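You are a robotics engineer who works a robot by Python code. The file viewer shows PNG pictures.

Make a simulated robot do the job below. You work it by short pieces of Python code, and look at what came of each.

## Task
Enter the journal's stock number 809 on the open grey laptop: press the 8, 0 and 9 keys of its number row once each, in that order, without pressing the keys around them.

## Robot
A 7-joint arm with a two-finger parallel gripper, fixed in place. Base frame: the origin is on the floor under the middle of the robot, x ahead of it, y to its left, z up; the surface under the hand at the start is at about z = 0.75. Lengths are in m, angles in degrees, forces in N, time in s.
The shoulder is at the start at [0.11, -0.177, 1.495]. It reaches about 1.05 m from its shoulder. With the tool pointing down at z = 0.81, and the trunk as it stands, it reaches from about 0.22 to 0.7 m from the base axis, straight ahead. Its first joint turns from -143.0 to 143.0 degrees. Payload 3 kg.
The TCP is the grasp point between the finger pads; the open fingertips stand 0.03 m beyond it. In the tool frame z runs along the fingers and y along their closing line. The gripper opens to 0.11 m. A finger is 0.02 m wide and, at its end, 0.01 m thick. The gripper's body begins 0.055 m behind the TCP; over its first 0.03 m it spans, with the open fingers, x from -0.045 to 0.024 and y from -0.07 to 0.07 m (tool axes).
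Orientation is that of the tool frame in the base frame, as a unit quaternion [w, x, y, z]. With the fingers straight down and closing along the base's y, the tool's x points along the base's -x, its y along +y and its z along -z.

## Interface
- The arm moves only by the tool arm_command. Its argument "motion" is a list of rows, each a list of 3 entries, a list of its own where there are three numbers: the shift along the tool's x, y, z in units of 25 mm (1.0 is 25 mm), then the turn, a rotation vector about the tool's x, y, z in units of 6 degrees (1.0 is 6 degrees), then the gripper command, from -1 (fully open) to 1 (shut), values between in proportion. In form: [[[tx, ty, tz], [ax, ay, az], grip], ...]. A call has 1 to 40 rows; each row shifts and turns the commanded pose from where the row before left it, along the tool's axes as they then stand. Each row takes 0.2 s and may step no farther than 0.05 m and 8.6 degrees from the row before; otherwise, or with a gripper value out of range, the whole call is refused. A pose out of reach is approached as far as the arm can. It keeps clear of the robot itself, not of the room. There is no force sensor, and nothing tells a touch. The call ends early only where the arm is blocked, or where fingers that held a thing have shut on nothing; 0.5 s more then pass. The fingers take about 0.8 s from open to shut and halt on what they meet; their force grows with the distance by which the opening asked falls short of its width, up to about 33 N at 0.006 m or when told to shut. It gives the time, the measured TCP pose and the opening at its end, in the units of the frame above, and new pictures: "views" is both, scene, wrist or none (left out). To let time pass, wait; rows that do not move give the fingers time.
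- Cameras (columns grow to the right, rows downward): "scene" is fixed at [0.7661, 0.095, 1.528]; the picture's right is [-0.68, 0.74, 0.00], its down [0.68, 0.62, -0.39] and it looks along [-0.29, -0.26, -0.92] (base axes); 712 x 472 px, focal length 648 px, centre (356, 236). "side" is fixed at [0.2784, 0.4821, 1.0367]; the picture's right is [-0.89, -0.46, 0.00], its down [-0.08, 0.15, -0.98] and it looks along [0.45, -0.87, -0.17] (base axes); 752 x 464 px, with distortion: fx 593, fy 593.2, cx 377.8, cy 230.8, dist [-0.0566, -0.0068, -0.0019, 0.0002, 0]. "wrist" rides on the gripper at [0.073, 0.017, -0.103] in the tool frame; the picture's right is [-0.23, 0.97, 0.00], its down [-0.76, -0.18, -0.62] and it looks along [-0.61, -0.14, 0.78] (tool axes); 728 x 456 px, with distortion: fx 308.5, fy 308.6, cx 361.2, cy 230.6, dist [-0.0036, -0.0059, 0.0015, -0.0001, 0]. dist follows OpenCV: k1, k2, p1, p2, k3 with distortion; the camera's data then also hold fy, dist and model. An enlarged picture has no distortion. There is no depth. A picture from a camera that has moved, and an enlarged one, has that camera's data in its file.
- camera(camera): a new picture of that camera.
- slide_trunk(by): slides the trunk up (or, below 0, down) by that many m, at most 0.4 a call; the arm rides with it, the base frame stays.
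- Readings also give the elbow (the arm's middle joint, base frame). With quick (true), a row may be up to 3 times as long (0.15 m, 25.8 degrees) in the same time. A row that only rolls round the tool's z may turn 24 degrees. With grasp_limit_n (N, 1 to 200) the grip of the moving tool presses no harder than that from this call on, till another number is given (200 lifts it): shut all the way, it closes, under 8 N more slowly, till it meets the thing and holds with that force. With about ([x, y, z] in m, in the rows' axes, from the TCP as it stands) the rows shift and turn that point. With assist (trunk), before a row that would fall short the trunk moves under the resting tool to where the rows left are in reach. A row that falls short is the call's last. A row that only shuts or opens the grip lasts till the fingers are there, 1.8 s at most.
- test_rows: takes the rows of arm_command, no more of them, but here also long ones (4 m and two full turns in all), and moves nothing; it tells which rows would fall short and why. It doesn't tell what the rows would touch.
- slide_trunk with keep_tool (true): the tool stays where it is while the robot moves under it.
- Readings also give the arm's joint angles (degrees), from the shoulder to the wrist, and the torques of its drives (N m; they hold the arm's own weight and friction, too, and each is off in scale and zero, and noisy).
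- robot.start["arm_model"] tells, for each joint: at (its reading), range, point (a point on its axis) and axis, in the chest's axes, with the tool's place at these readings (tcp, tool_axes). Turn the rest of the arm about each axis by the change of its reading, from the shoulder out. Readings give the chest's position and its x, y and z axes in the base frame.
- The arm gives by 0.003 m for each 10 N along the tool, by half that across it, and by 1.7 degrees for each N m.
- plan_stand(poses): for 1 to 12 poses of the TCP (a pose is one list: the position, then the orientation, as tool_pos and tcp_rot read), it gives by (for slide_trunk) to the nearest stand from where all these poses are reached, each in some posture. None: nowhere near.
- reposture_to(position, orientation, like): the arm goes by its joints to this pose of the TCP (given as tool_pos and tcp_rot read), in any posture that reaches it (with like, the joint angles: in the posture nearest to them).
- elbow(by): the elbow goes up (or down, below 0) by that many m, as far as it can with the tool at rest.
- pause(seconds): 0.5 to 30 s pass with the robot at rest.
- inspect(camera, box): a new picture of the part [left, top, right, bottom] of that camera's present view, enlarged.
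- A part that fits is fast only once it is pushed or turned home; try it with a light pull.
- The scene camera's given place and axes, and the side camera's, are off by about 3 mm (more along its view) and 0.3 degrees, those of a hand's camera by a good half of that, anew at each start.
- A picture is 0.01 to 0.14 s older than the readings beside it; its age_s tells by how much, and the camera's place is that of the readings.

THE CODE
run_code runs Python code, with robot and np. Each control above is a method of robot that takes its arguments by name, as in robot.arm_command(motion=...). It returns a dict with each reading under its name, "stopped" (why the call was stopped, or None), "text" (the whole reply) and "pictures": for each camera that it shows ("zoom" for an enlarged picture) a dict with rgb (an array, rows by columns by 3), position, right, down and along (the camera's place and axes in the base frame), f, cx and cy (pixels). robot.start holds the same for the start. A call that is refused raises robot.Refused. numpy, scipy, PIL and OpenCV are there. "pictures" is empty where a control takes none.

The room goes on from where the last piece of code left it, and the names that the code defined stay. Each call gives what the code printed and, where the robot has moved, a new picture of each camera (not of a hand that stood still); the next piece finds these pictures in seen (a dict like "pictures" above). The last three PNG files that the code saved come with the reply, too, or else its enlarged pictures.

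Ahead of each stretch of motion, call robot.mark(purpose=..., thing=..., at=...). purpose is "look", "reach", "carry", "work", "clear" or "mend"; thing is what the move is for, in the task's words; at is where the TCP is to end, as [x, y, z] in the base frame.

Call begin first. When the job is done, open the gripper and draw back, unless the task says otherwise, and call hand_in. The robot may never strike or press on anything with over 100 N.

Request:
begin()

```text
The code runs in /workdir/runs/start0.
time_s: 0.0
tool_pos: [0.7522, -0.1147, 1.0525]
tcp_rot: [-0.001, 0.0, 1.0, 0.001]
opening: 0.1101
joint angles: [21.8, 37.2, -21.0, -9.2, 15.1, -23.3, 12.9]
joint torques: [-0.96, 16.24, 3.91, 4.34, 0.0, 0.03, -0.13]
elbow: [0.5636, -0.1559, 1.3954]
trunk travel left (down, up): [-0.802, 0.088]
chest position: [0.0034, -0.002, 1.4098]
chest axes: [[1.0, -0.0002, -0.0024], [0.0002, 1.0, 0.0013], [0.0024, -0.0013, 1.0]]
at 0 s; pictures: scene, wrist, side
```

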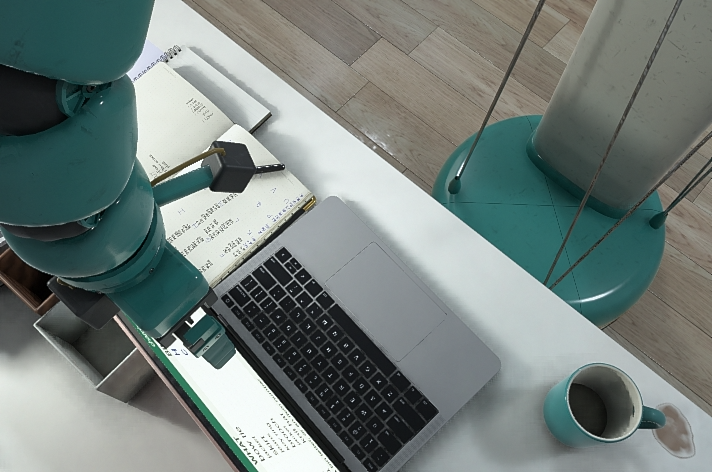

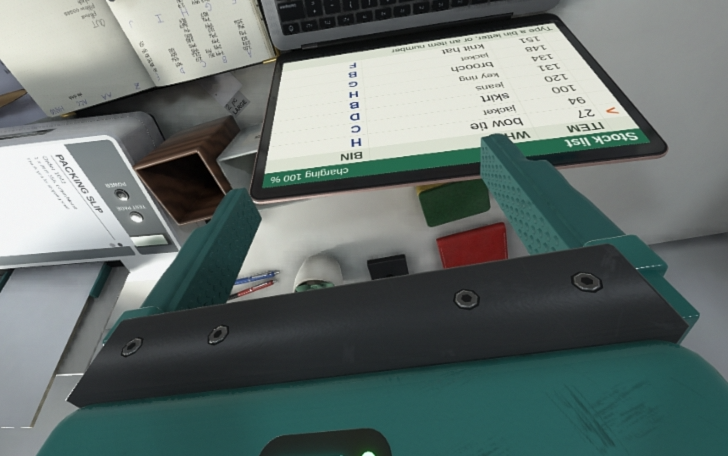

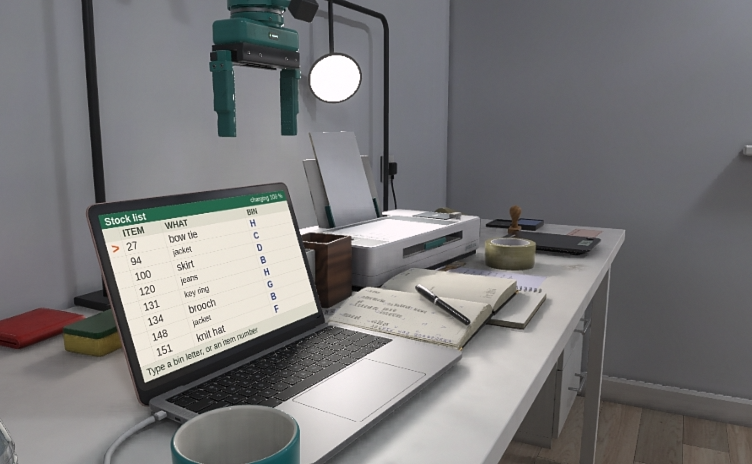

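```python
from PIL import Image
import json
print(robot.start.keys())
print(robot.start["arm_model"])
for k,p in robot.start['pictures'].items():
    print(k,{a:b for a,b in p.items() if a!='rgb'})
r1=robot.inspect(camera='scene',box=[200,230,460,472])
r2=robot.inspect(camera='scene',box=[290,350,410,470])
r3=robot.inspect(camera='side',box=[140,300,420,440])
for i,r in enumerate([r1,r2,r3]):
    p=r['pictures']['zoom']; print({a:b for a,b in p.items() if a!='rgb'},p['rgb'].shape)
    Image.fromarray(p['rgb']).save(f'z{i}.png')
```

```text
dict_keys(['stopped', 'text', 'time_s', 'tool_pos', 'tcp_rot', 'opening', 'joint angles', 'joint torques', 'elbow', 'trunk travel left (down, up)', 'chest position', 'chest axes', 'pictures', 'arm_model'])
{'at': [21.8, 37.16, -21.0, -9.23, 15.07, -23.33, 12.93], 'range': [[-141.0, 141.0], [-24.0, 37.0], [-36.0, 36.0], [-17.0, 37.0], [-164.0, 164.0], [-39.0, 39.0], [-172.0, 172.0]], 'point': [[0.1064, -0.1752, 0.0856], [0.2015, -0.2133, -0.0686], [0.3189, -0.2351, -0.0222], [0.5615, -0.1527, -0.0111], [0.6212, -0.1391, -0.0332], [0.7471, -0.1105, -0.1576], [0.7473, -0.1106, -0.2176]], 'axis': [[0.0024, -0.0013, -1.0], [-1.114, -2.7855, 0.001], [0.6843, -0.2743, -1.8592], [1.2064, -3.6837, 0.9875], [0.9171, 0.2094, -0.3393], [0.6703, -2.9241, 0.0072], [0.0035, -0.0017, -1.0]], 'slides': [False, False, False, False, False, False, False], 'tcp': [0.7478, -0.1108, -0.3526], 'tool_axes': [[-1.0, 0.0004, -0.0035], [0.0004, 1.0, -0.0017], [0.0035, -0.0017, -1.0]]}
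scene {'position': array([0.7661, 0.095 , 1.528 ]), 'right': array([-0.6752,  0.7376,  0.    ]), 'down': array([ 0.6798,  0.6222, -0.3882]), 'along': array([-0.2863, -0.2621, -0.9216]), 'f': 648.4, 'cx': 356.0, 'cy': 236.0, 'age_s': 0.063}
wrist {'position': array([ 0.6812, -0.0967,  1.1564]), 'right': array([2.280e-01, 9.737e-01, 9.000e-04]), 'down': array([ 0.7631, -0.1793,  0.621 ]), 'along': array([ 0.6048, -0.1408, -0.7838]), 'f': 308.5, 'cx': 361.2, 'cy': 230.6, 'fy': 308.6, 'dist': array([-0.0036, -0.0059,  0.0015, -0.0001,  0.    ]), 'model': 'radial', 'age_s': 0.038}
side {'position': array([0.2784, 0.4821, 1.0367]), 'right': array([-0.8877, -0.4604,  0.    ]), 'down': array([-0.0801,  0.1545, -0.9847]), 'along': array([ 0.4534, -0.8741, -0.174 ]), 'f': 593.0, 'cx': 377.8, 'cy': 230.8, 'fy': 593.2, 'dist': array([-0.0566, -0.0068, -0.0019,  0.0002,  0.    ]), 'model': 'radial', 'age_s': 0.115}
{'position': array([0.7661, 0.095 , 1.528 ]), 'right': array([-0.6752,  0.7376,  0.    ]), 'down': array([ 0.6798,  0.6222, -0.3882]), 'along': array([-0.2863, -0.2621, -0.9216]), 'f': 1264.7, 'cx': 406.7, 'cy': 11.7, 'age_s': 0.063} (472, 712, 3)
{'position': array([0.7661, 0.095 , 1.528 ]), 'right': array([-0.6752,  0.7376,  0.    ]), 'down': array([ 0.6798,  0.6222, -0.3882]), 'along': array([-0.2863, -0.2621, -0.9216]), 'f': 2550.4, 'cx': 379.6, 'cy': -448.4, 'age_s': 0.063} (472, 712, 3)
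{'position': array([0.2784, 0.4821, 1.0367]), 'right': array([-0.8877, -0.4604,  0.    ]), 'down': array([-0.0801,  0.1545, -0.9847]), 'along': array([ 0.4534, -0.8741, -0.174 ]), 'f': 1564.9, 'cx': 639.5, 'cy': -143.8, 'age_s': 0.115} (459, 752, 3)
at 0 s; pictures: z0.png, z1.png, z2.png
```

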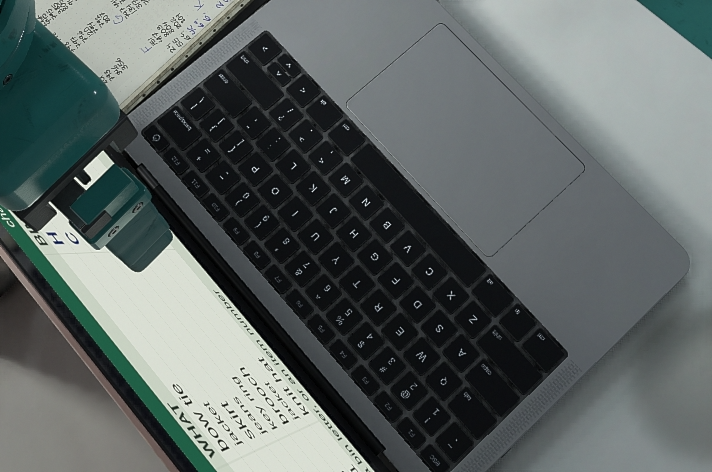

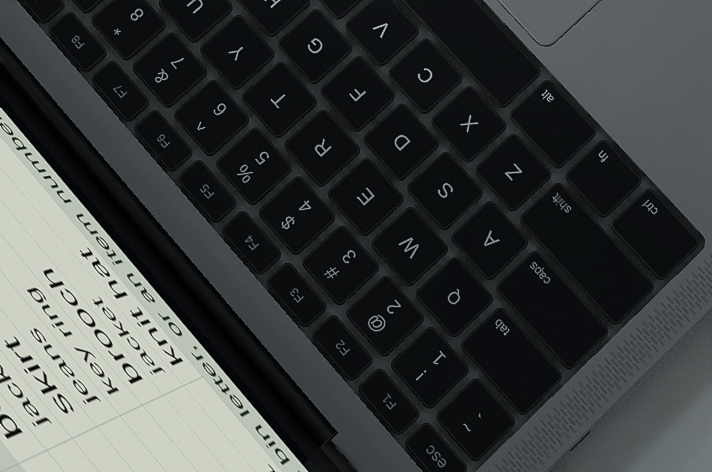

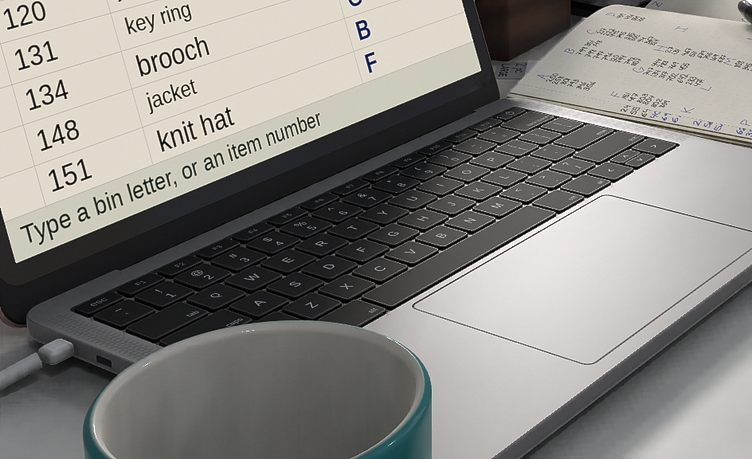

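```python
Z={}
def zoom(name,cam,box):
    p=robot.inspect(camera=cam,box=box)['pictures']['zoom']; Z[name]=p
    print(name,{a:b for a,b in p.items() if a in('f','cx','cy')},p['rgb'].shape)
    Image.fromarray(p['rgb']).save(f'{name}.png'); return p
Z['s0']=r1['pictures']['zoom'];Z['s1']=r2['pictures']['zoom'];Z['d0']=r3['pictures']['zoom']
zoom('s2','scene',[235,300,353,378])
zoom('d1','side',[240,325,365,402])
zoom('w1','wrist',[260,0,500,110])
```

```text
s2 {'f': 3912.4, 'cx': 730.1, 'cy': -385.5} (472, 712, 3)
d1 {'f': 3466.1, 'cx': 819.9, 'cy': -552.0} (459, 752, 3)
w1 {'f': 928.2, 'cx': 306.6, 'cy': 725.1} (453, 728, 3)
at 0 s; pictures: s2.png, d1.png, w1.png
```

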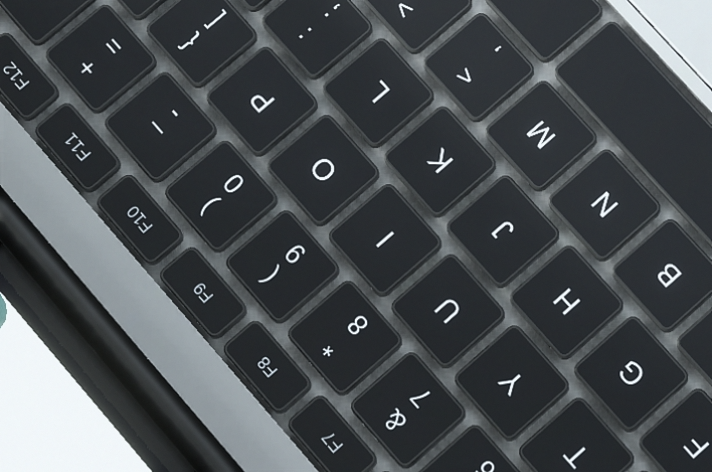

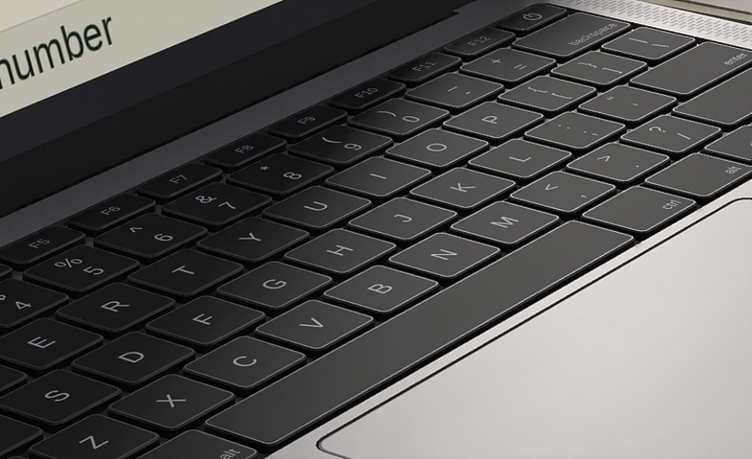

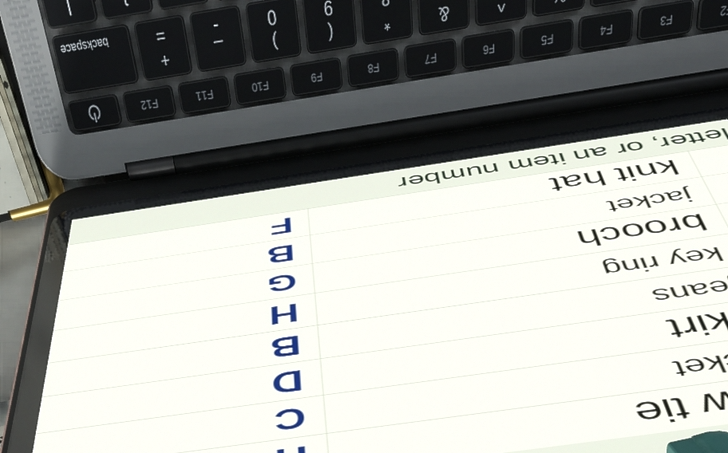

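```python
import cv2
from scipy.spatial.transform import Rotation as Rot
np.set_printoptions(precision=4,suppress=True,linewidth=150)
def ray(p,uv):
    if 'dist' in p:
        K=np.array([[p['f'],0,p['cx']],[0,p['fy'],p['cy']],[0,0,1]])
        x,y=cv2.undistortPoints(np.array([[uv]],float),K,np.array(p['dist']))[0,0]
    else: x,y=(uv[0]-p['cx'])/p['f'],(uv[1]-p['cy'])/p['f']
    d=p['along']+x*p['right']+y*p['down']; return np.array(p['position']),d/np.linalg.norm(d)
def tri(obs):
    A=np.zeros((3,3));b=np.zeros(3);rs=[ray(p,uv) for p,uv in obs]
    for o,d in rs:
        M=np.eye(3)-np.outer(d,d);A+=M;b+=M@o
    X=np.linalg.solve(A,b)
    return X,np.array([np.linalg.norm(np.cross(X-o,d)) for o,d in rs])
def onz(p,uv,z):
    o,d=ray(p,uv);return o+d*(z-o[2])/d[2]
def proj(p,X):
    v=np.array(X)-p['position'];c=np.array([v@p['right'],v@p['down'],v@p['along']])
    if 'dist' in p:
        K=np.array([[p['f'],0,p['cx']],[0,p['fy'],p['cy']],[0,0,1]])
        return cv2.projectPoints(c[None],np.zeros(3),np.zeros(3),K,np.array(p['dist']))[0].ravel()
    return np.array([p['cx']+p['f']*c[0]/c[2],p['cy']+p['f']*c[1]/c[2]])
G={'s2':{'O':(323,168),'I':(385,239),'U':(447,311),'P':(262,102),'8':(357,324),'9':(295,254),'0':(233,184),'*':(328,351),'F8':(267,365),'F9':(203,292),'F10':(140,219),'F11':(77,146),'F12':(16,75),'F7':(332,441),'&':(395,419),'M':(540,134),'N':(604,203),'B':(669,274),'H':(566,301),'+':(87,67),'=':(113,46)},
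'd1':{'O':(437,147),'I':(378,177),'U':(316,208),'P':(492,120),'8':(293,176),'9':(353,147),'0':(411,119),'*':(265,168),'F8':(245,149),'F9':(306,120),'F10':(366,93),'F11':(423,67),'F12':(478,41),'F7':(179,180),'&':(206,200),'M':(504,222),'N':(445,255),'B':(381,289),'H':(340,251),'+':(496,61),'=':(520,67)},
'w1':{'0':(271,18),'9':(328,8),'*':(387,27),'F8':(373,68),'F9':(317,77),'F10':(260,87),'F11':(205,96),'F12':(150,105),'F7':(430,58),'&':(444,13),'+':(165,61),'=':(160,36)}}
for k in G['s2']:
    print(k,*tri([(Z[c],G[c][k]) for c in ('s2','d1')]),end=' | ')
    if k in G['w1']: print(*tri([(Z[c],G[c][k]) for c in G]), tri([(Z[c],G[c][k]) for c in ('w1','d1')])[0],end='')
    print()
S=robot.start['pictures']
print('lid TL',tri([(S['side'],(88,205)),(S['wrist'],(668,153))]))
print('lid TR',tri([(S['side'],(285,181)),(S['wrist'],(251,203))]))
print('scr TL',tri([(S['side'],(99,215)),(S['wrist'],(650,143))]))
print('scr TR',tri([(S['side'],(284,191)),(S['wrist'],(262,189))]))
print('scr BL',tri([(S['side'],(144,383)),(S['wrist'],(553,22))]))
print('scr BR',tri([(S['side'],(318,312)),(S['wrist'],(283,63))]))
zoom('d2','side',[190,30,330,150])
zoom('w2','wrist',[420,110,680,300])
zoom('s3','scene',[140,280,260,380])
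```

```text
O [ 0.6724 -0.1014  0.7624] [0.0003 0.0003] | 
I [ 0.6743 -0.0822  0.7622] [0.0003 0.0003] | 
U [ 0.6763 -0.0631  0.762 ] [0.0003 0.0003] | 
P [ 0.6709 -0.1203  0.7622] [0.0002 0.0002] | 
8 [ 0.6902 -0.0743  0.7622] [0.0003 0.0003] | 
9 [ 0.6884 -0.0933  0.7623] [0.0002 0.0002] | [ 0.6879 -0.0918  0.7632] [0.0015 0.0004 0.0014] [ 0.6873 -0.0906  0.7633]
0 [ 0.6867 -0.1125  0.7623] [0.0002 0.0002] | [ 0.6861 -0.1111  0.7631] [0.0014 0.0003 0.0014] [ 0.6855 -0.1099  0.7633]
* [ 0.6978 -0.0748  0.7624] [0.0002 0.0002] | [ 0.6973 -0.0734  0.7633] [0.0014 0.0004 0.0014] [ 0.6967 -0.0723  0.7634]
F8 [ 0.7079 -0.0816  0.7624] [0.0003 0.0003] | [ 0.7074 -0.0802  0.7633] [0.0015 0.0004 0.0014] [ 0.7068 -0.079   0.7634]
F9 [ 0.7062 -0.1012  0.7625] [0.0003 0.0003] | [ 0.7056 -0.0997  0.7634] [0.0016 0.0004 0.0015] [ 0.7049 -0.0984  0.7636]
F10 [ 0.7043 -0.1211  0.7624] [0.0002 0.0002] | [ 0.7038 -0.1196  0.7631] [0.0014 0.0003 0.0014] [ 0.7032 -0.1185  0.7633]
F11 [ 0.7025 -0.1411  0.7622] [0.0004 0.0004] | [ 0.7019 -0.1394  0.7631] [0.0017 0.0003 0.0016] [ 0.7013 -0.138   0.7633]
F12 [ 0.7006 -0.1608  0.7624] [0.0003 0.0003] | [ 0.7    -0.1591  0.7632] [0.0017 0.0003 0.0016] [ 0.6994 -0.1577  0.7635]
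F7 [ 0.7099 -0.0617  0.7622] [0.0003 0.0003] | [ 0.7093 -0.0604  0.7631] [0.0014 0.0004 0.0013] [ 0.7087 -0.0593  0.7632]
& [ 0.6985 -0.0557  0.7622] [0.0002 0.0002] | [ 0.6979 -0.0542  0.7632] [0.0015 0.0005 0.0015] [ 0.6973 -0.0531  0.7633]
M [ 0.638  -0.0741  0.7623] [0.0004 0.0004] | 
N [ 0.6396 -0.055   0.7622] [0.0004 0.0004] | 
B [ 0.6414 -0.0356  0.7622] [0.0004 0.0004] | 
H [ 0.659  -0.047   0.7622] [0.0003 0.0003] | 
+ [ 0.6897 -0.1515  0.7624] [0.0003 0.0003] | [ 0.6892 -0.1498  0.7632] [0.0016 0.0003 0.0015] [ 0.6886 -0.1485  0.7634]
= [ 0.683  -0.1509  0.7623] [0.0002 0.0002] | [ 0.6824 -0.1492  0.7631] [0.0016 0.0003 0.0015] [ 0.6817 -0.1479  0.7634]
lid TL (array([0.8164, 0.0905, 0.9578]), array([0.0005, 0.0005]))
lid TR (array([ 0.7871, -0.2081,  0.9594]), array([0.0009, 0.0009]))
scr TL (array([0.811 , 0.0832, 0.9476]), array([0.0006, 0.0006]))
scr TR (array([ 0.7843, -0.2014,  0.9459]), array([0.0009, 0.0009]))
scr BL (array([0.7527, 0.0902, 0.7768]), array([0.0006, 0.0006]))
scr BR (array([ 0.7252, -0.1949,  0.7771]), array([0., 0.]))
d2 {'f': 2229.7, 'cx': 823.1, 'cy': 762.5} (459, 752, 3)
w2 {'f': 725.8, 'cx': -86.1, 'cy': 289.4} (453, 728, 3)
s3 {'f': 3060.5, 'cx': 1092.3, 'cy': -207.7} (472, 712, 3)
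at 0 s; pictures: d2.png, w2.png, s3.png
```

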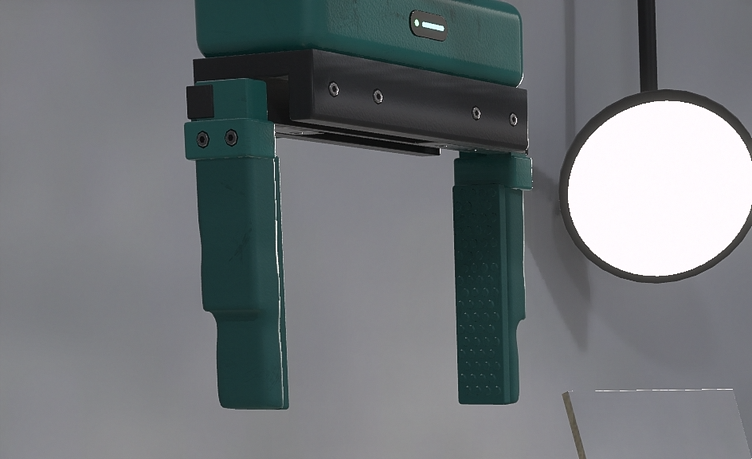

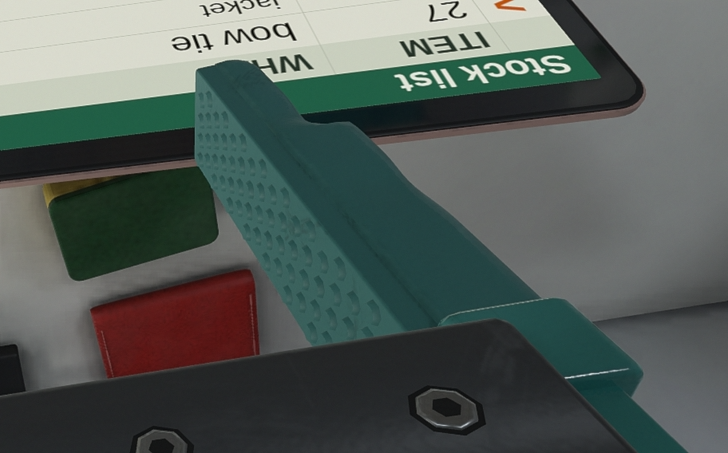

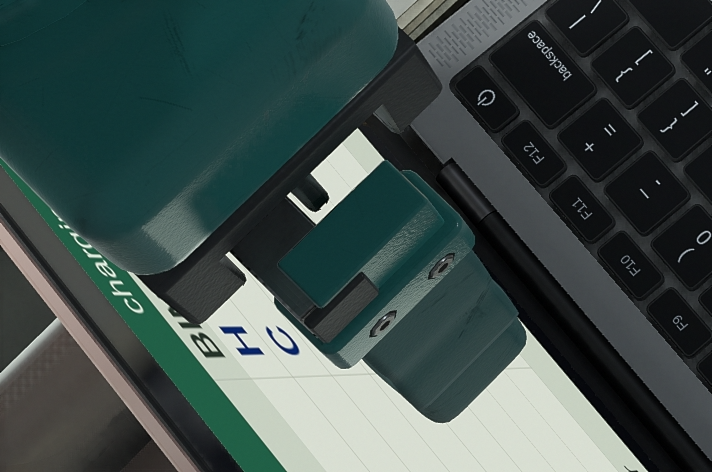

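```python
def Rq(q): return Rot.from_quat([q[1],q[2],q[3],q[0]])
def qR(R): q=R.as_quat(); return [q[3],q[0],q[1],q[2]]
P0=np.array(robot.start['tool_pos']);R0=Rq(robot.start['tcp_rot'])
zoom('d3','side',[205,100,310,145])
zoom('w3','wrist',[455,120,555,200])
zoom('w4','wrist',[190,175,290,255])
for nm in ('d3','w3','w4'):
    im=cv2.resize(Z[nm]['rgb'],None,fx=2,fy=2,interpolation=cv2.INTER_CUBIC)
    for sx in(-1,1):
        for y in(-.065,-.055,.055,.065):
            uv=proj(Z[nm],P0+R0.apply([sx*.01,y,.03]))
            cv2.circle(im,tuple(int(round(2*c)) for c in uv),3,(255,0,0),-1)
    Image.fromarray(im).save(nm+'o.png')
# key outlines
kc={'8':[(351,277),(403,338),(340,398),(286,337)],'9':[(289,207),(341,267),(277,326),(225,265)],'0':[(227,137),(279,197),(215,255),(163,195)]}
for k,v in kc.items():
    X=np.array([onz(Z['s2'],uv,.7623) for uv in v]);print(k,X.mean(0),np.linalg.norm(X-np.roll(X,1,0),axis=1))
```

```text
d3 {'f': 4202.6, 'cx': 1233.2, 'cy': 999.6} (459, 752, 3)
w3 {'f': 1733.1, 'cx': -446.9, 'cy': 625.4} (453, 728, 3)
w4 {'f': 1744.1, 'cx': 1050.2, 'cy': 315.6} (453, 728, 3)
8 [ 0.6934 -0.0744  0.7623] [0.0172 0.0162 0.0168 0.0164]
9 [ 0.6916 -0.0935  0.7623] [0.0169 0.0163 0.0169 0.0163]
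0 [ 0.6899 -0.1127  0.7623] [0.017  0.0165 0.0169 0.0164]
at 0 s; pictures: d3o.png, w3o.png, w4o.png
```

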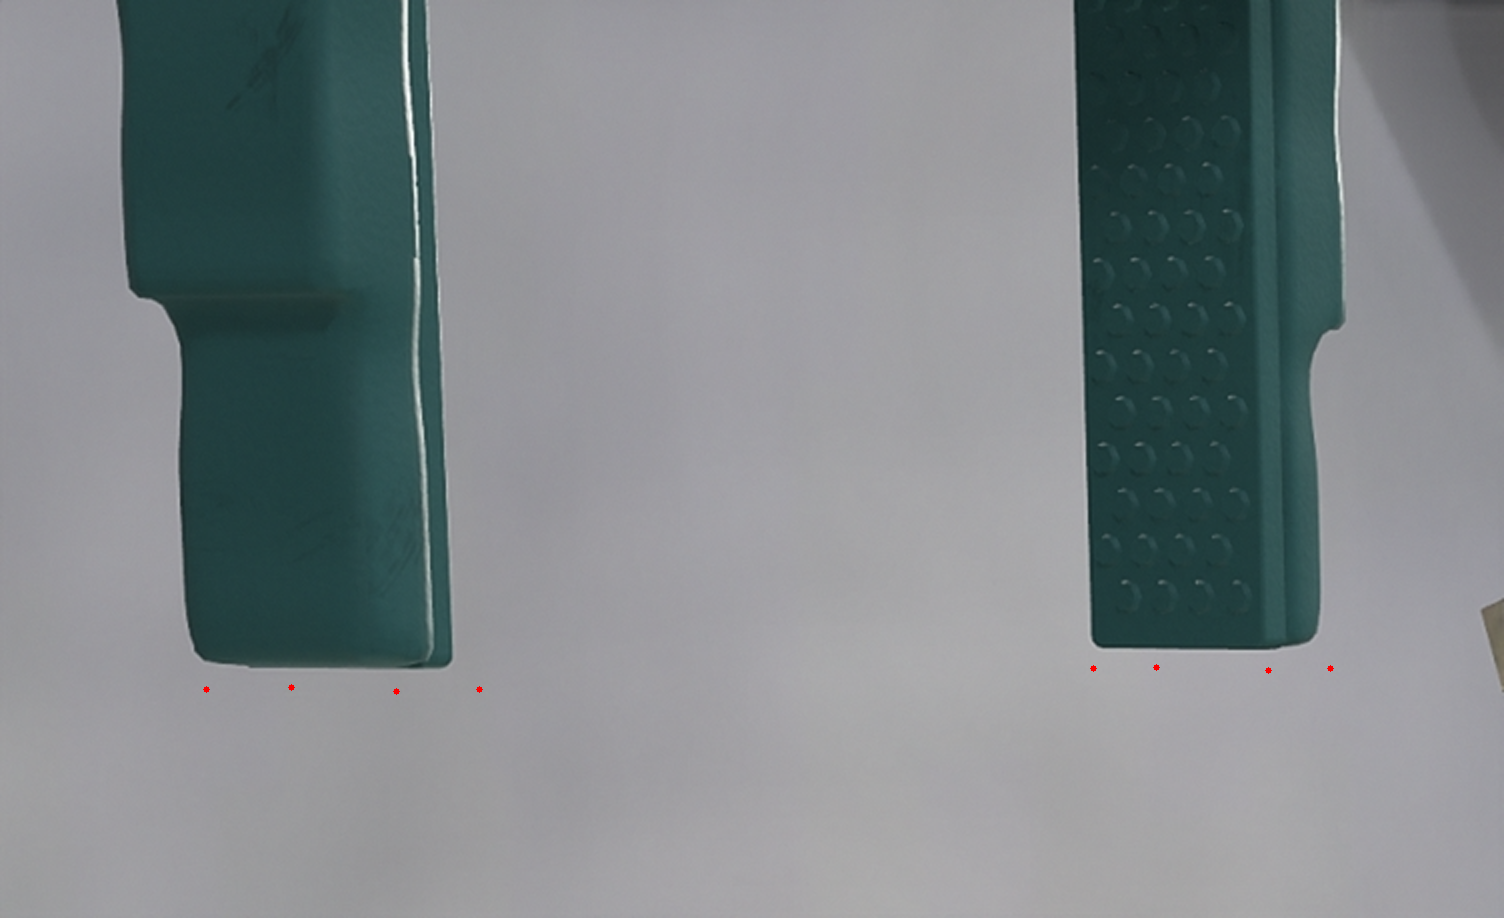

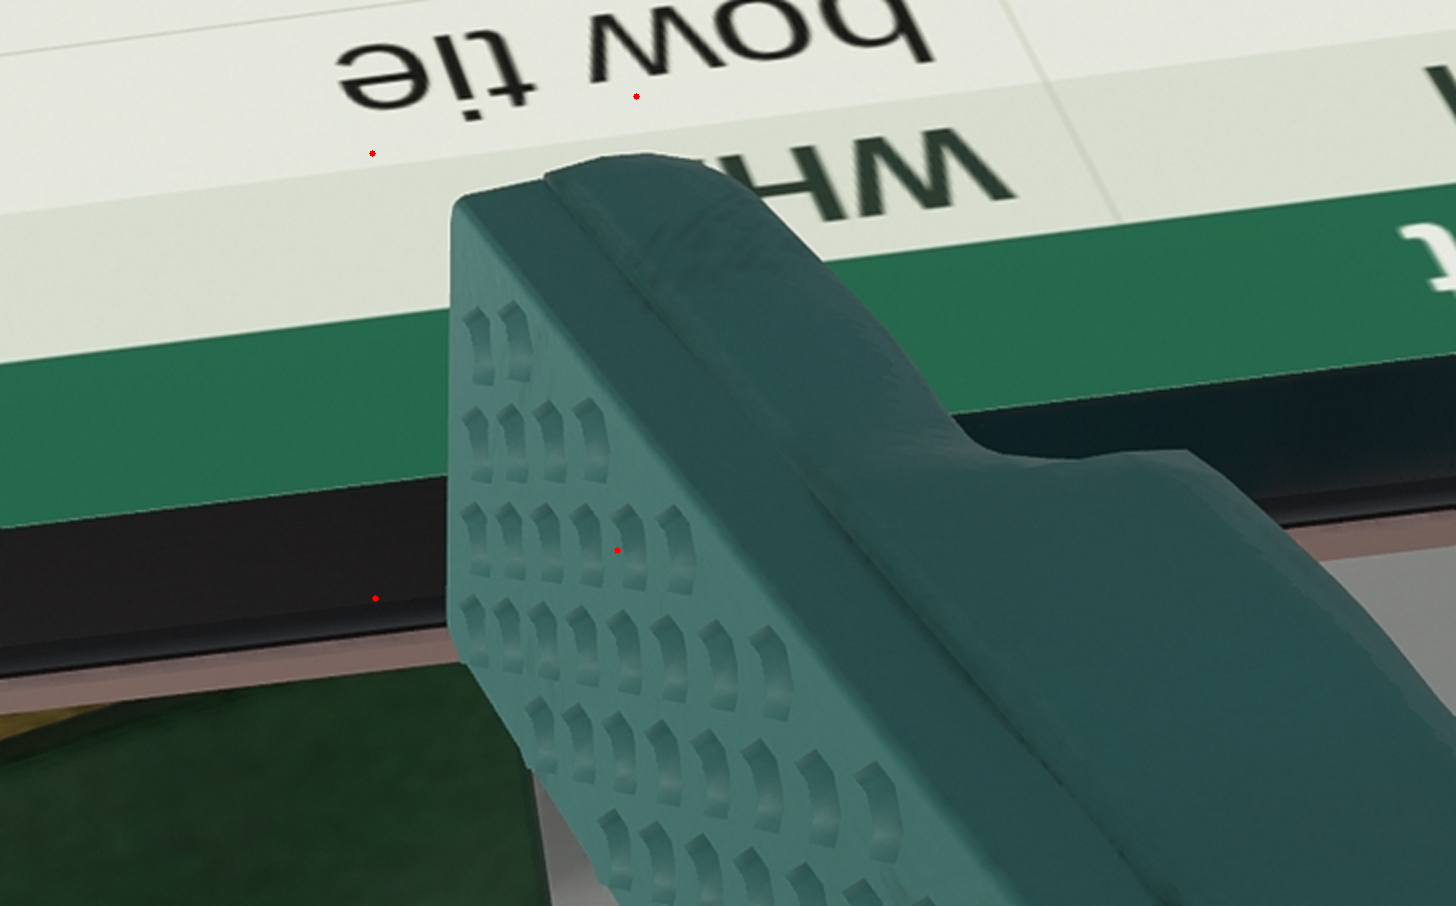

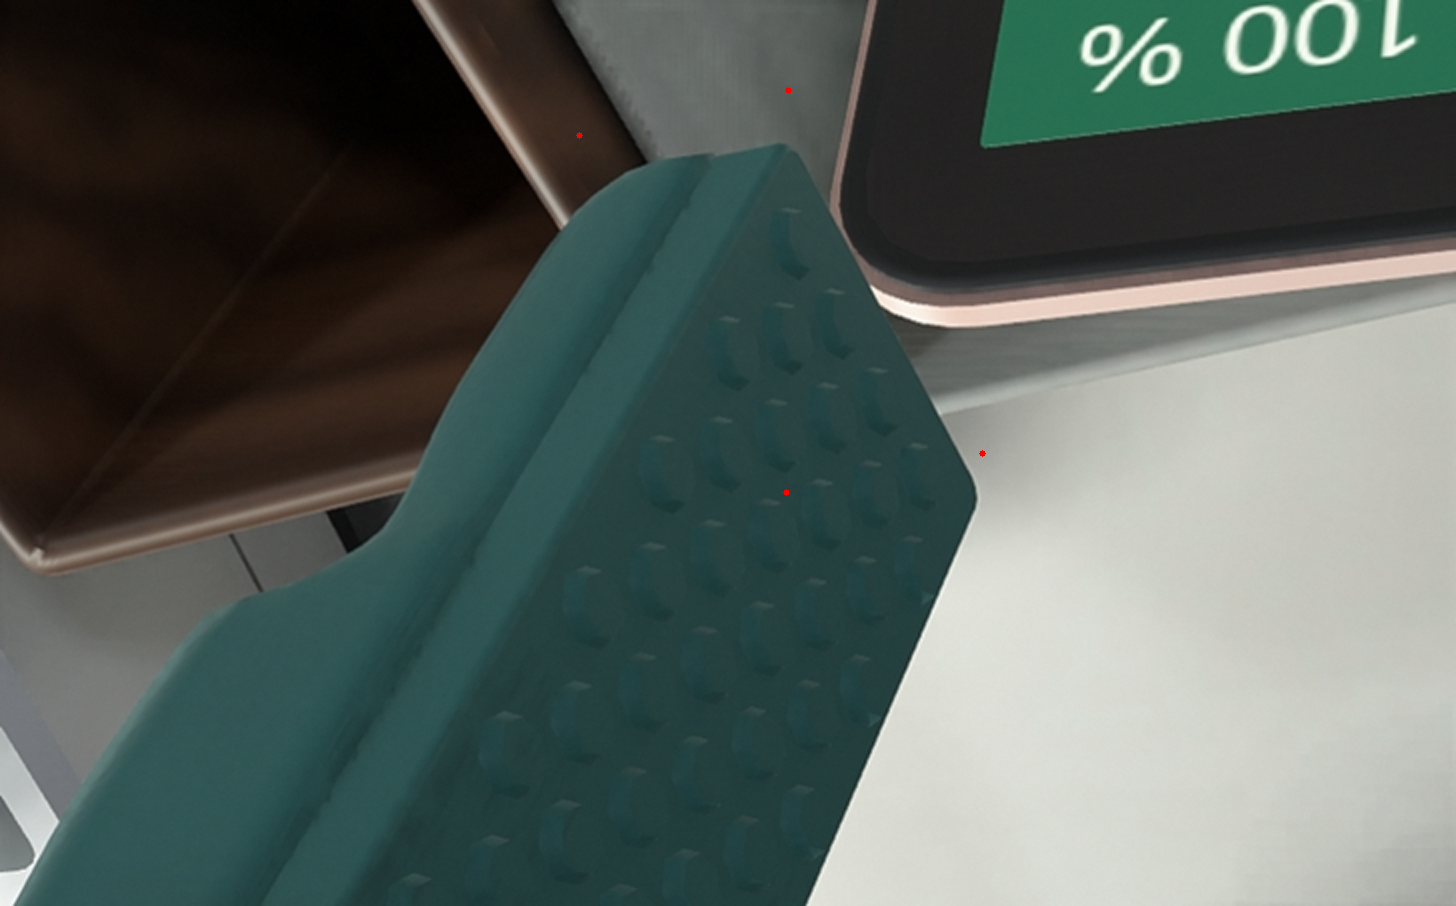

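```python
yaw=np.degrees(np.arctan2(0.7099-0.7006,0.1608-0.0617))*-1
print(yaw)
Rdown=Rot.from_quat([0,1,0,0])
def Rtool(fw,sd): return Rot.from_euler('z',yaw,degrees=True)*Rot.from_euler('y',-fw,degrees=True)*Rot.from_euler('x',sd,degrees=True)*Rdown
RT=Rtool(21,19)
print(RT.as_matrix())
for sx in(-1,1):
    for sy in(-1,1): print(sx,sy,RT.apply([sx*.01,sy*.01,.028]))
tipc=np.array([.0085,-.009,.0275])
KEY={'8':np.array([.6929,-.0730,.7630]),'9':np.array([.6911,-.0921,.7630]),'0':np.array([.6894,-.1112,.7630])}
def rows_from(poses,p,R,grips):
    rows=[]
    for (p2,R2),g in zip(poses,grips):
        rows.append([(R.inv().apply(p2-p)/.025).tolist(),(np.degrees((R.inv()*R2).as_rotvec())/6).tolist(),float(g)]);p,R=p2,R2
    return rows
hov=KEY['8']+[-.001,-.001,.022]-RT.apply(tipc)
print(hov)
n=16
ss=[(1-np.cos(np.pi*(i+1)/n))/2 for i in range(n)]
rv=(R0.inv()*RT).as_rotvec()
def ease(s): return 1-(1-s)**1.6
poses=[(P0+(hov-P0)*np.array([ease(s),ease(s),s]),R0*Rot.from_rotvec(rv*ease(s))) for s in ss]
rows=rows_from(poses,P0,R0,[1]*n)
ext=poses+[(KEY[k]+[0,0,dz]-RT.apply(tipc),RT) for k in '809' for dz in(.012,-.005,.012)]
print(robot.test_rows(motion=rows_from(ext,P0,R0,[1]*len(ext)))['text'])
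print(robot.plan_stand(poses=[list(map(float,list(p)+qR(R))) for p,R in ext[-10:]])['text'])
```

```text
-5.361198033322351
[[-0.9295 -0.0278  0.3678]
 [ 0.0872  0.9523  0.2925]
 [-0.3584  0.3039 -0.8827]]
-1 -1 [ 0.0199 -0.0022 -0.0242]
-1 1 [ 0.0193  0.0168 -0.0181]
1 -1 [ 0.0013 -0.0005 -0.0313]
1 1 [ 0.0007  0.0186 -0.0253]
[ 0.6894 -0.0742  0.8151]
every row is in reach
by: -0.1
at 0 s; pictures: scene, wrist, side
```

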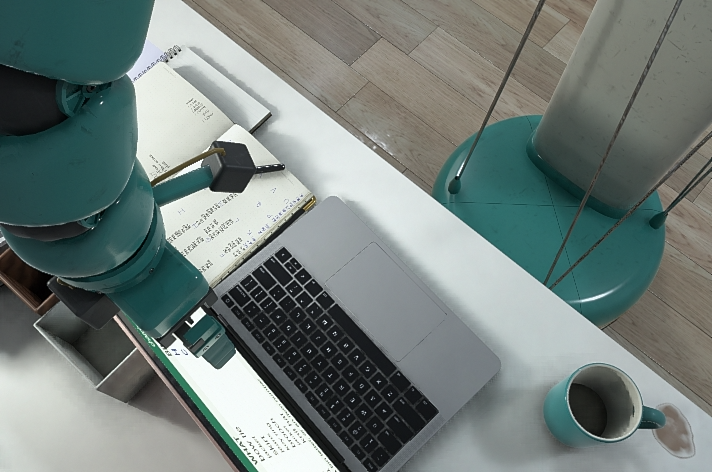

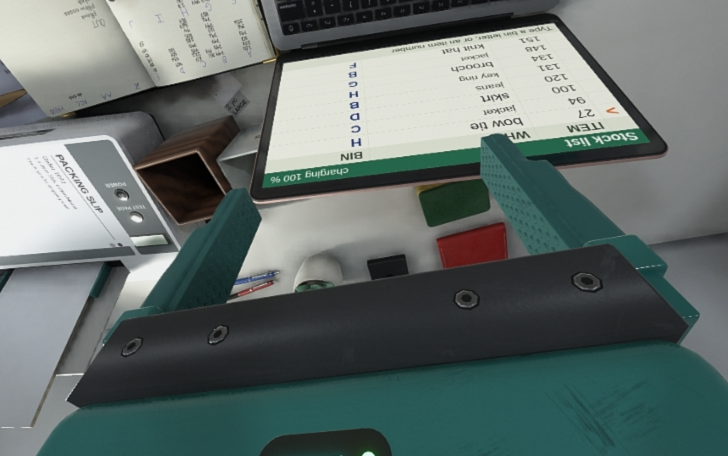

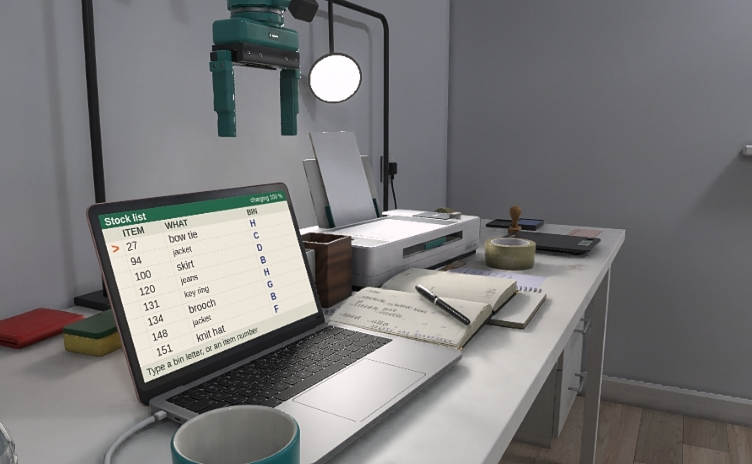

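```python
for d in ([0,0,-.04],[0,0,-.07],[0,0,-.1],[0.03,0,-.03],[0,.04,-.03],[0,-.08,-.03],[-.03,0,-.03]):
    e=poses+[(hov+np.array(d),RT)]
    print(d,robot.test_rows(motion=rows_from(e,P0,R0,[1]*len(e)))['text'])
for dz in (0,.02,.04,.06,.1):
    print(dz,robot.plan_stand(poses=[list(map(float,list(hov+[0,0,dz])+qR(RT)))])['text'])
```

```text
[0, 0, -0.04] every row is in reach
[0, 0, -0.07] every row is in reach
[0, 0, -0.1] every row is in reach
[0.03, 0, -0.03] every row is in reach
[0, 0.04, -0.03] every row is in reach
[0, -0.08, -0.03] every row is in reach
[-0.03, 0, -0.03] every row is in reach
0 by: -0.1
0.02 by: -0.1
0.04 by: 0.0
0.06 by: 0.0
0.1 by: 0.0
at 0 s; pictures: scene, wrist, side
```

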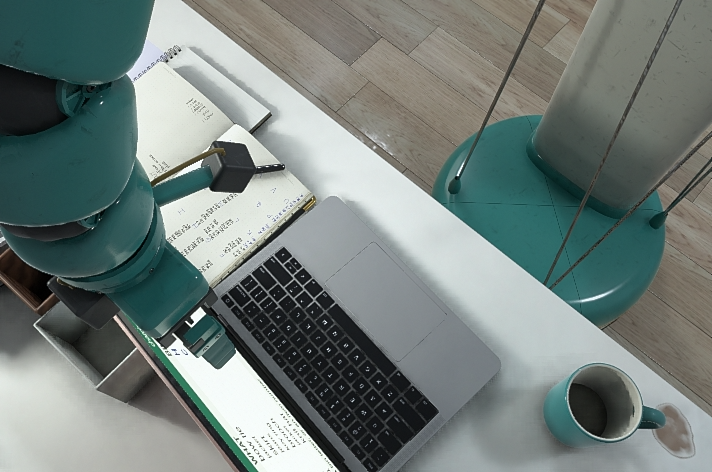

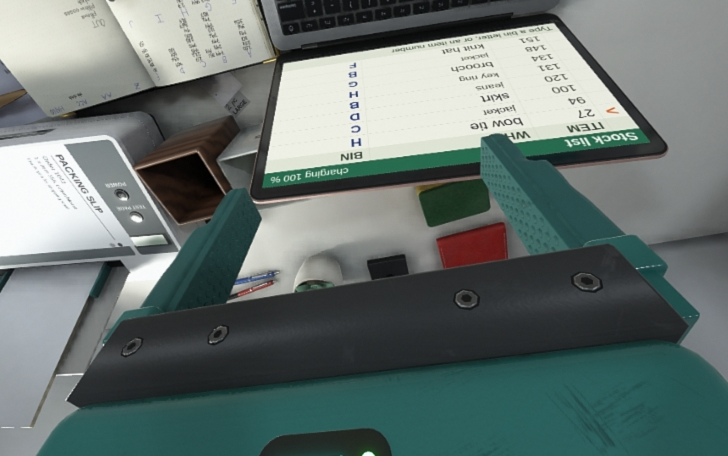

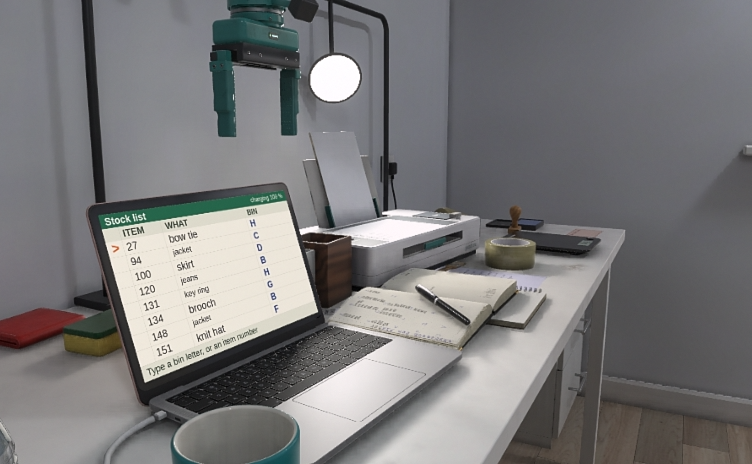

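```python
robot.mark(purpose='reach',thing='8 key of the laptop',at=hov.tolist())
r=robot.arm_command(motion=rows)
print(r['text'])
Pc,Rc=poses[-1]
def st(r):
    p=np.array(r['tool_pos']);R=Rq(r['tcp_rot']);print('err',p-Pc,np.degrees((Rc.inv()*R).as_rotvec()),'tip',p+R.apply(tipc));return p,R
P1,R1=st(r)
zoom('w5','wrist',[270,90,470,230])
zoom('d4','side',[240,300,365,377])
zoom('s4','scene',[235,300,353,378])
```

```text
time_s: 4.2
tool_pos: [0.6883, -0.0722, 0.8176]
tcp_rot: [0.185, 0.015, 0.97, 0.154]
opening: 0.0001
joint angles: [38.4, 28.7, -30.0, -14.3, 47.5, -2.2, -23.7]
joint torques: [-0.64, 11.04, 0.53, 3.78, 0.16, 0.25, -0.09]
elbow: [0.5053, -0.1945, 1.2093]
joints allow a turn about the tool's z of: [260.0, -190.0]
trunk travel left (down, up): [-0.802, 0.088]
chest position: [0.0029, -0.0022, 1.4102]
chest axes: [[1.0, 0.0, -0.0021], [0.0, 1.0, 0.0015], [0.0021, -0.0015, 1.0]]
err [-0.0011  0.002   0.0025] [-0.0383  0.2403  0.0097] tip [ 0.6906 -0.072   0.7875]
w5 {'f': 995.3, 'cx': 335.4, 'cy': 455.2} (453, 728, 3)
d4 {'f': 3481.1, 'cx': 821.0, 'cy': -406.8} (459, 752, 3)
s4 {'f': 3912.4, 'cx': 730.1, 'cy': -385.5} (472, 712, 3)
at 4 s; pictures: scene, wrist, side, w5.png, d4.png, s4.png
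```

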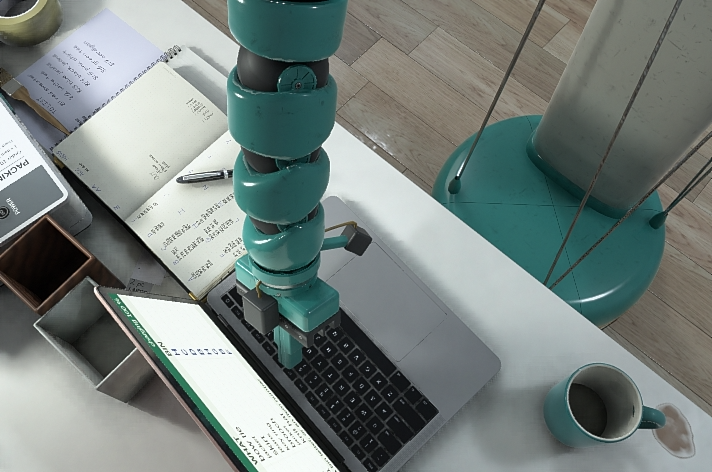

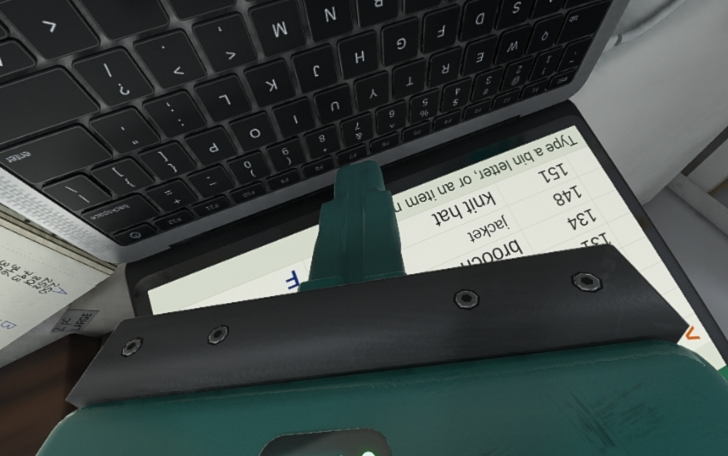

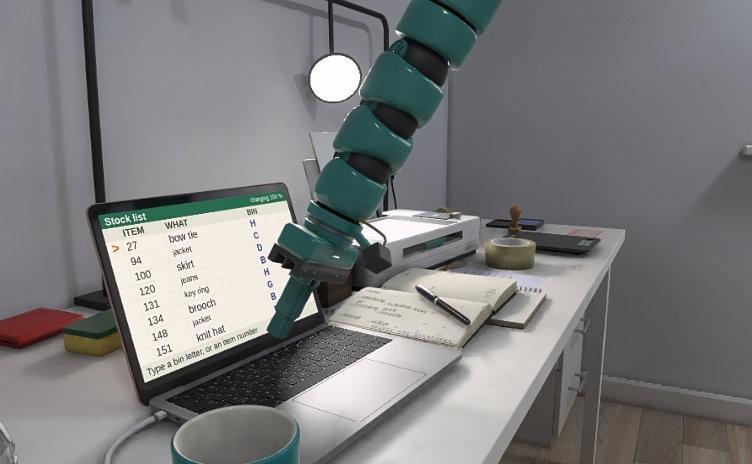

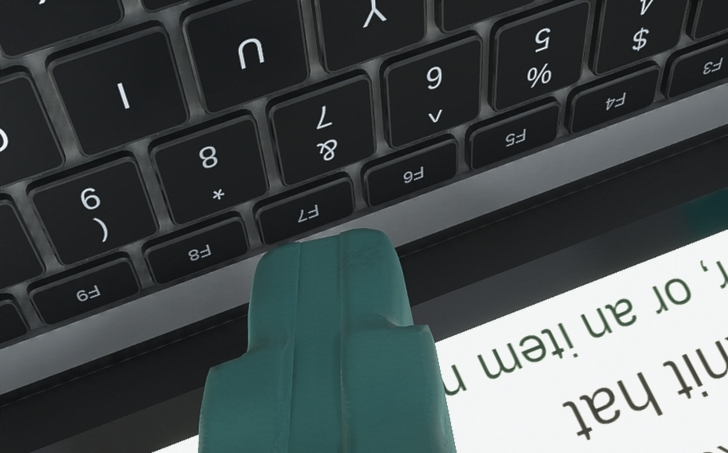

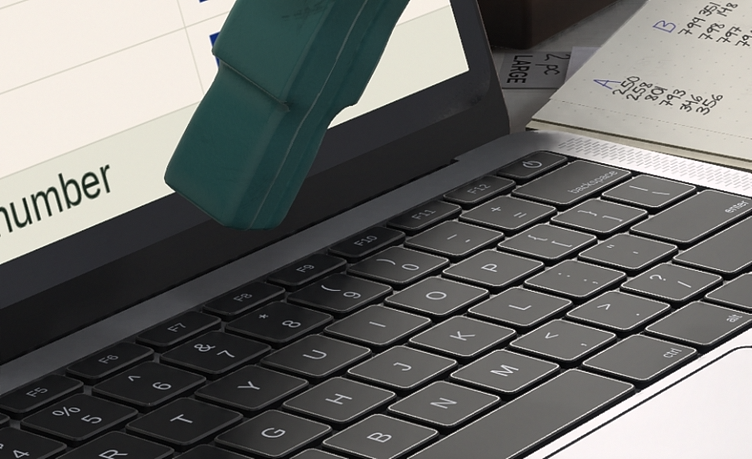

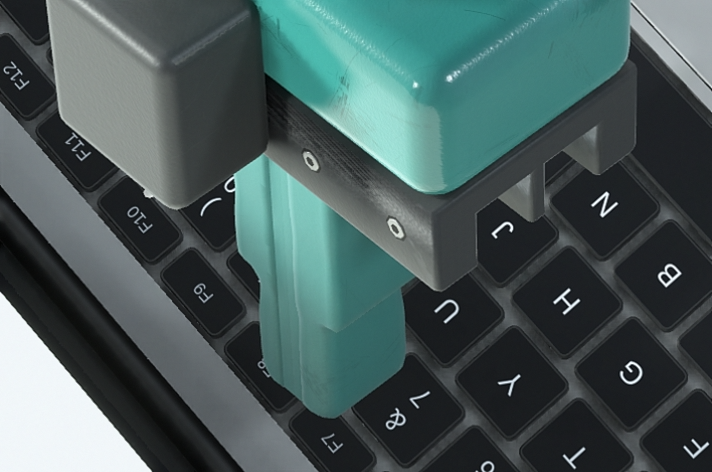

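```python
from scipy.optimize import least_squares
XA={k:tri([(Z[c],G[c][k]) for c in ('s2','d1')])[0] for k in G['s2']}
for k in XA: XA[k][2]=.7623
W=seen['wrist']
ob=[(Z['w5'],k,uv) for k,uv in {'I':(124,95),'U':(251,53),'8':(208,157),'9':(90,198),'*':(218,194),'&':(327,150),'F7':(308,214),'F8':(200,252),'F9':(88,293)}.items()]
ob+=[(W,k,uv) for k,uv in {'M':(279,30),'N':(330,14),'H':(359,57),'O':(256,133),'P':(214,146),'0':(247,166),'+':(174,197),'=':(169,191)}.items()]
def adj(p,x):
    q=dict(p);R=Rot.from_rotvec(x[3:6]);q['position']=p['position']+x[:3]
    for a in('right','down','along'):q[a]=R.apply(p[a])
    return q
def res(x): return np.concatenate([proj(adj(p,x),XA[k])-uv for p,k,uv in ob]+[x[3:6]/.007])
sol=least_squares(res,np.zeros(6));xw=sol.x;print(xw[:3],np.degrees(xw[3:]),sol.fun.round(1))
zoom('d5','side',[255,305,315,365])
zoom('w6','wrist',[300,125,420,201])
Z['w6a']=adj(Z['w6'],xw)
def overlay(nm,P,R,out,hy=.0105,hx=.01,zt=.028):
    im=cv2.resize(Z[nm]['rgb'],None,fx=2,fy=2,interpolation=cv2.INTER_CUBIC)
    f=lambda X:tuple(int(round(2*c+.5)) for c in proj(Z[nm],X))
    c=[(hx,hy),(hx,-hy),(-hx,-hy),(-hx,hy)]
    for i in range(4):
        a,b=c[i],c[(i+1)%4]
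        cv2.line(im,f(P+R.apply([*a,zt])),f(P+R.apply([*b,zt])),(255,0,0),1)
        cv2.line(im,f(P+R.apply([*a,zt])),f(P+R.apply([*a,zt-.02])),(255,255,0),1)
    cv2.circle(im,f(P+R.apply(tipc)),3,(255,0,255),-1)
    Image.fromarray(im).save(out)
for nm in('d5','w6a','s4'): overlay(nm,P1,R1,nm+'o.png')
```

```text
[ 0.0019 -0.001  -0.0023] [-0.4648  0.3284  0.408 ] [-0.5 -0.3  0.3  0.7 -0.4  0.1  0.2 -0.3  0.6 -0.5  0.3  0.1  0.  -0.2 -1.4  0.3  0.2 -0.7  0.8 -0.5 -0.1  0.1  0.8  0.2 -1.4 -0.4 -0.6  0.9  0.4
 -1.9  2.8  3.2 -0.8  0.4 -1.2  0.8  1. ]
d5 {'f': 4475.0, 'cx': 1079.5, 'cy': -561.2} (459, 752, 3)
w6 {'f': 1835.3, 'cx': 371.0, 'cy': 629.5} (453, 728, 3)
at 4 s; pictures: d5o.png, w6ao.png, s4o.png
```

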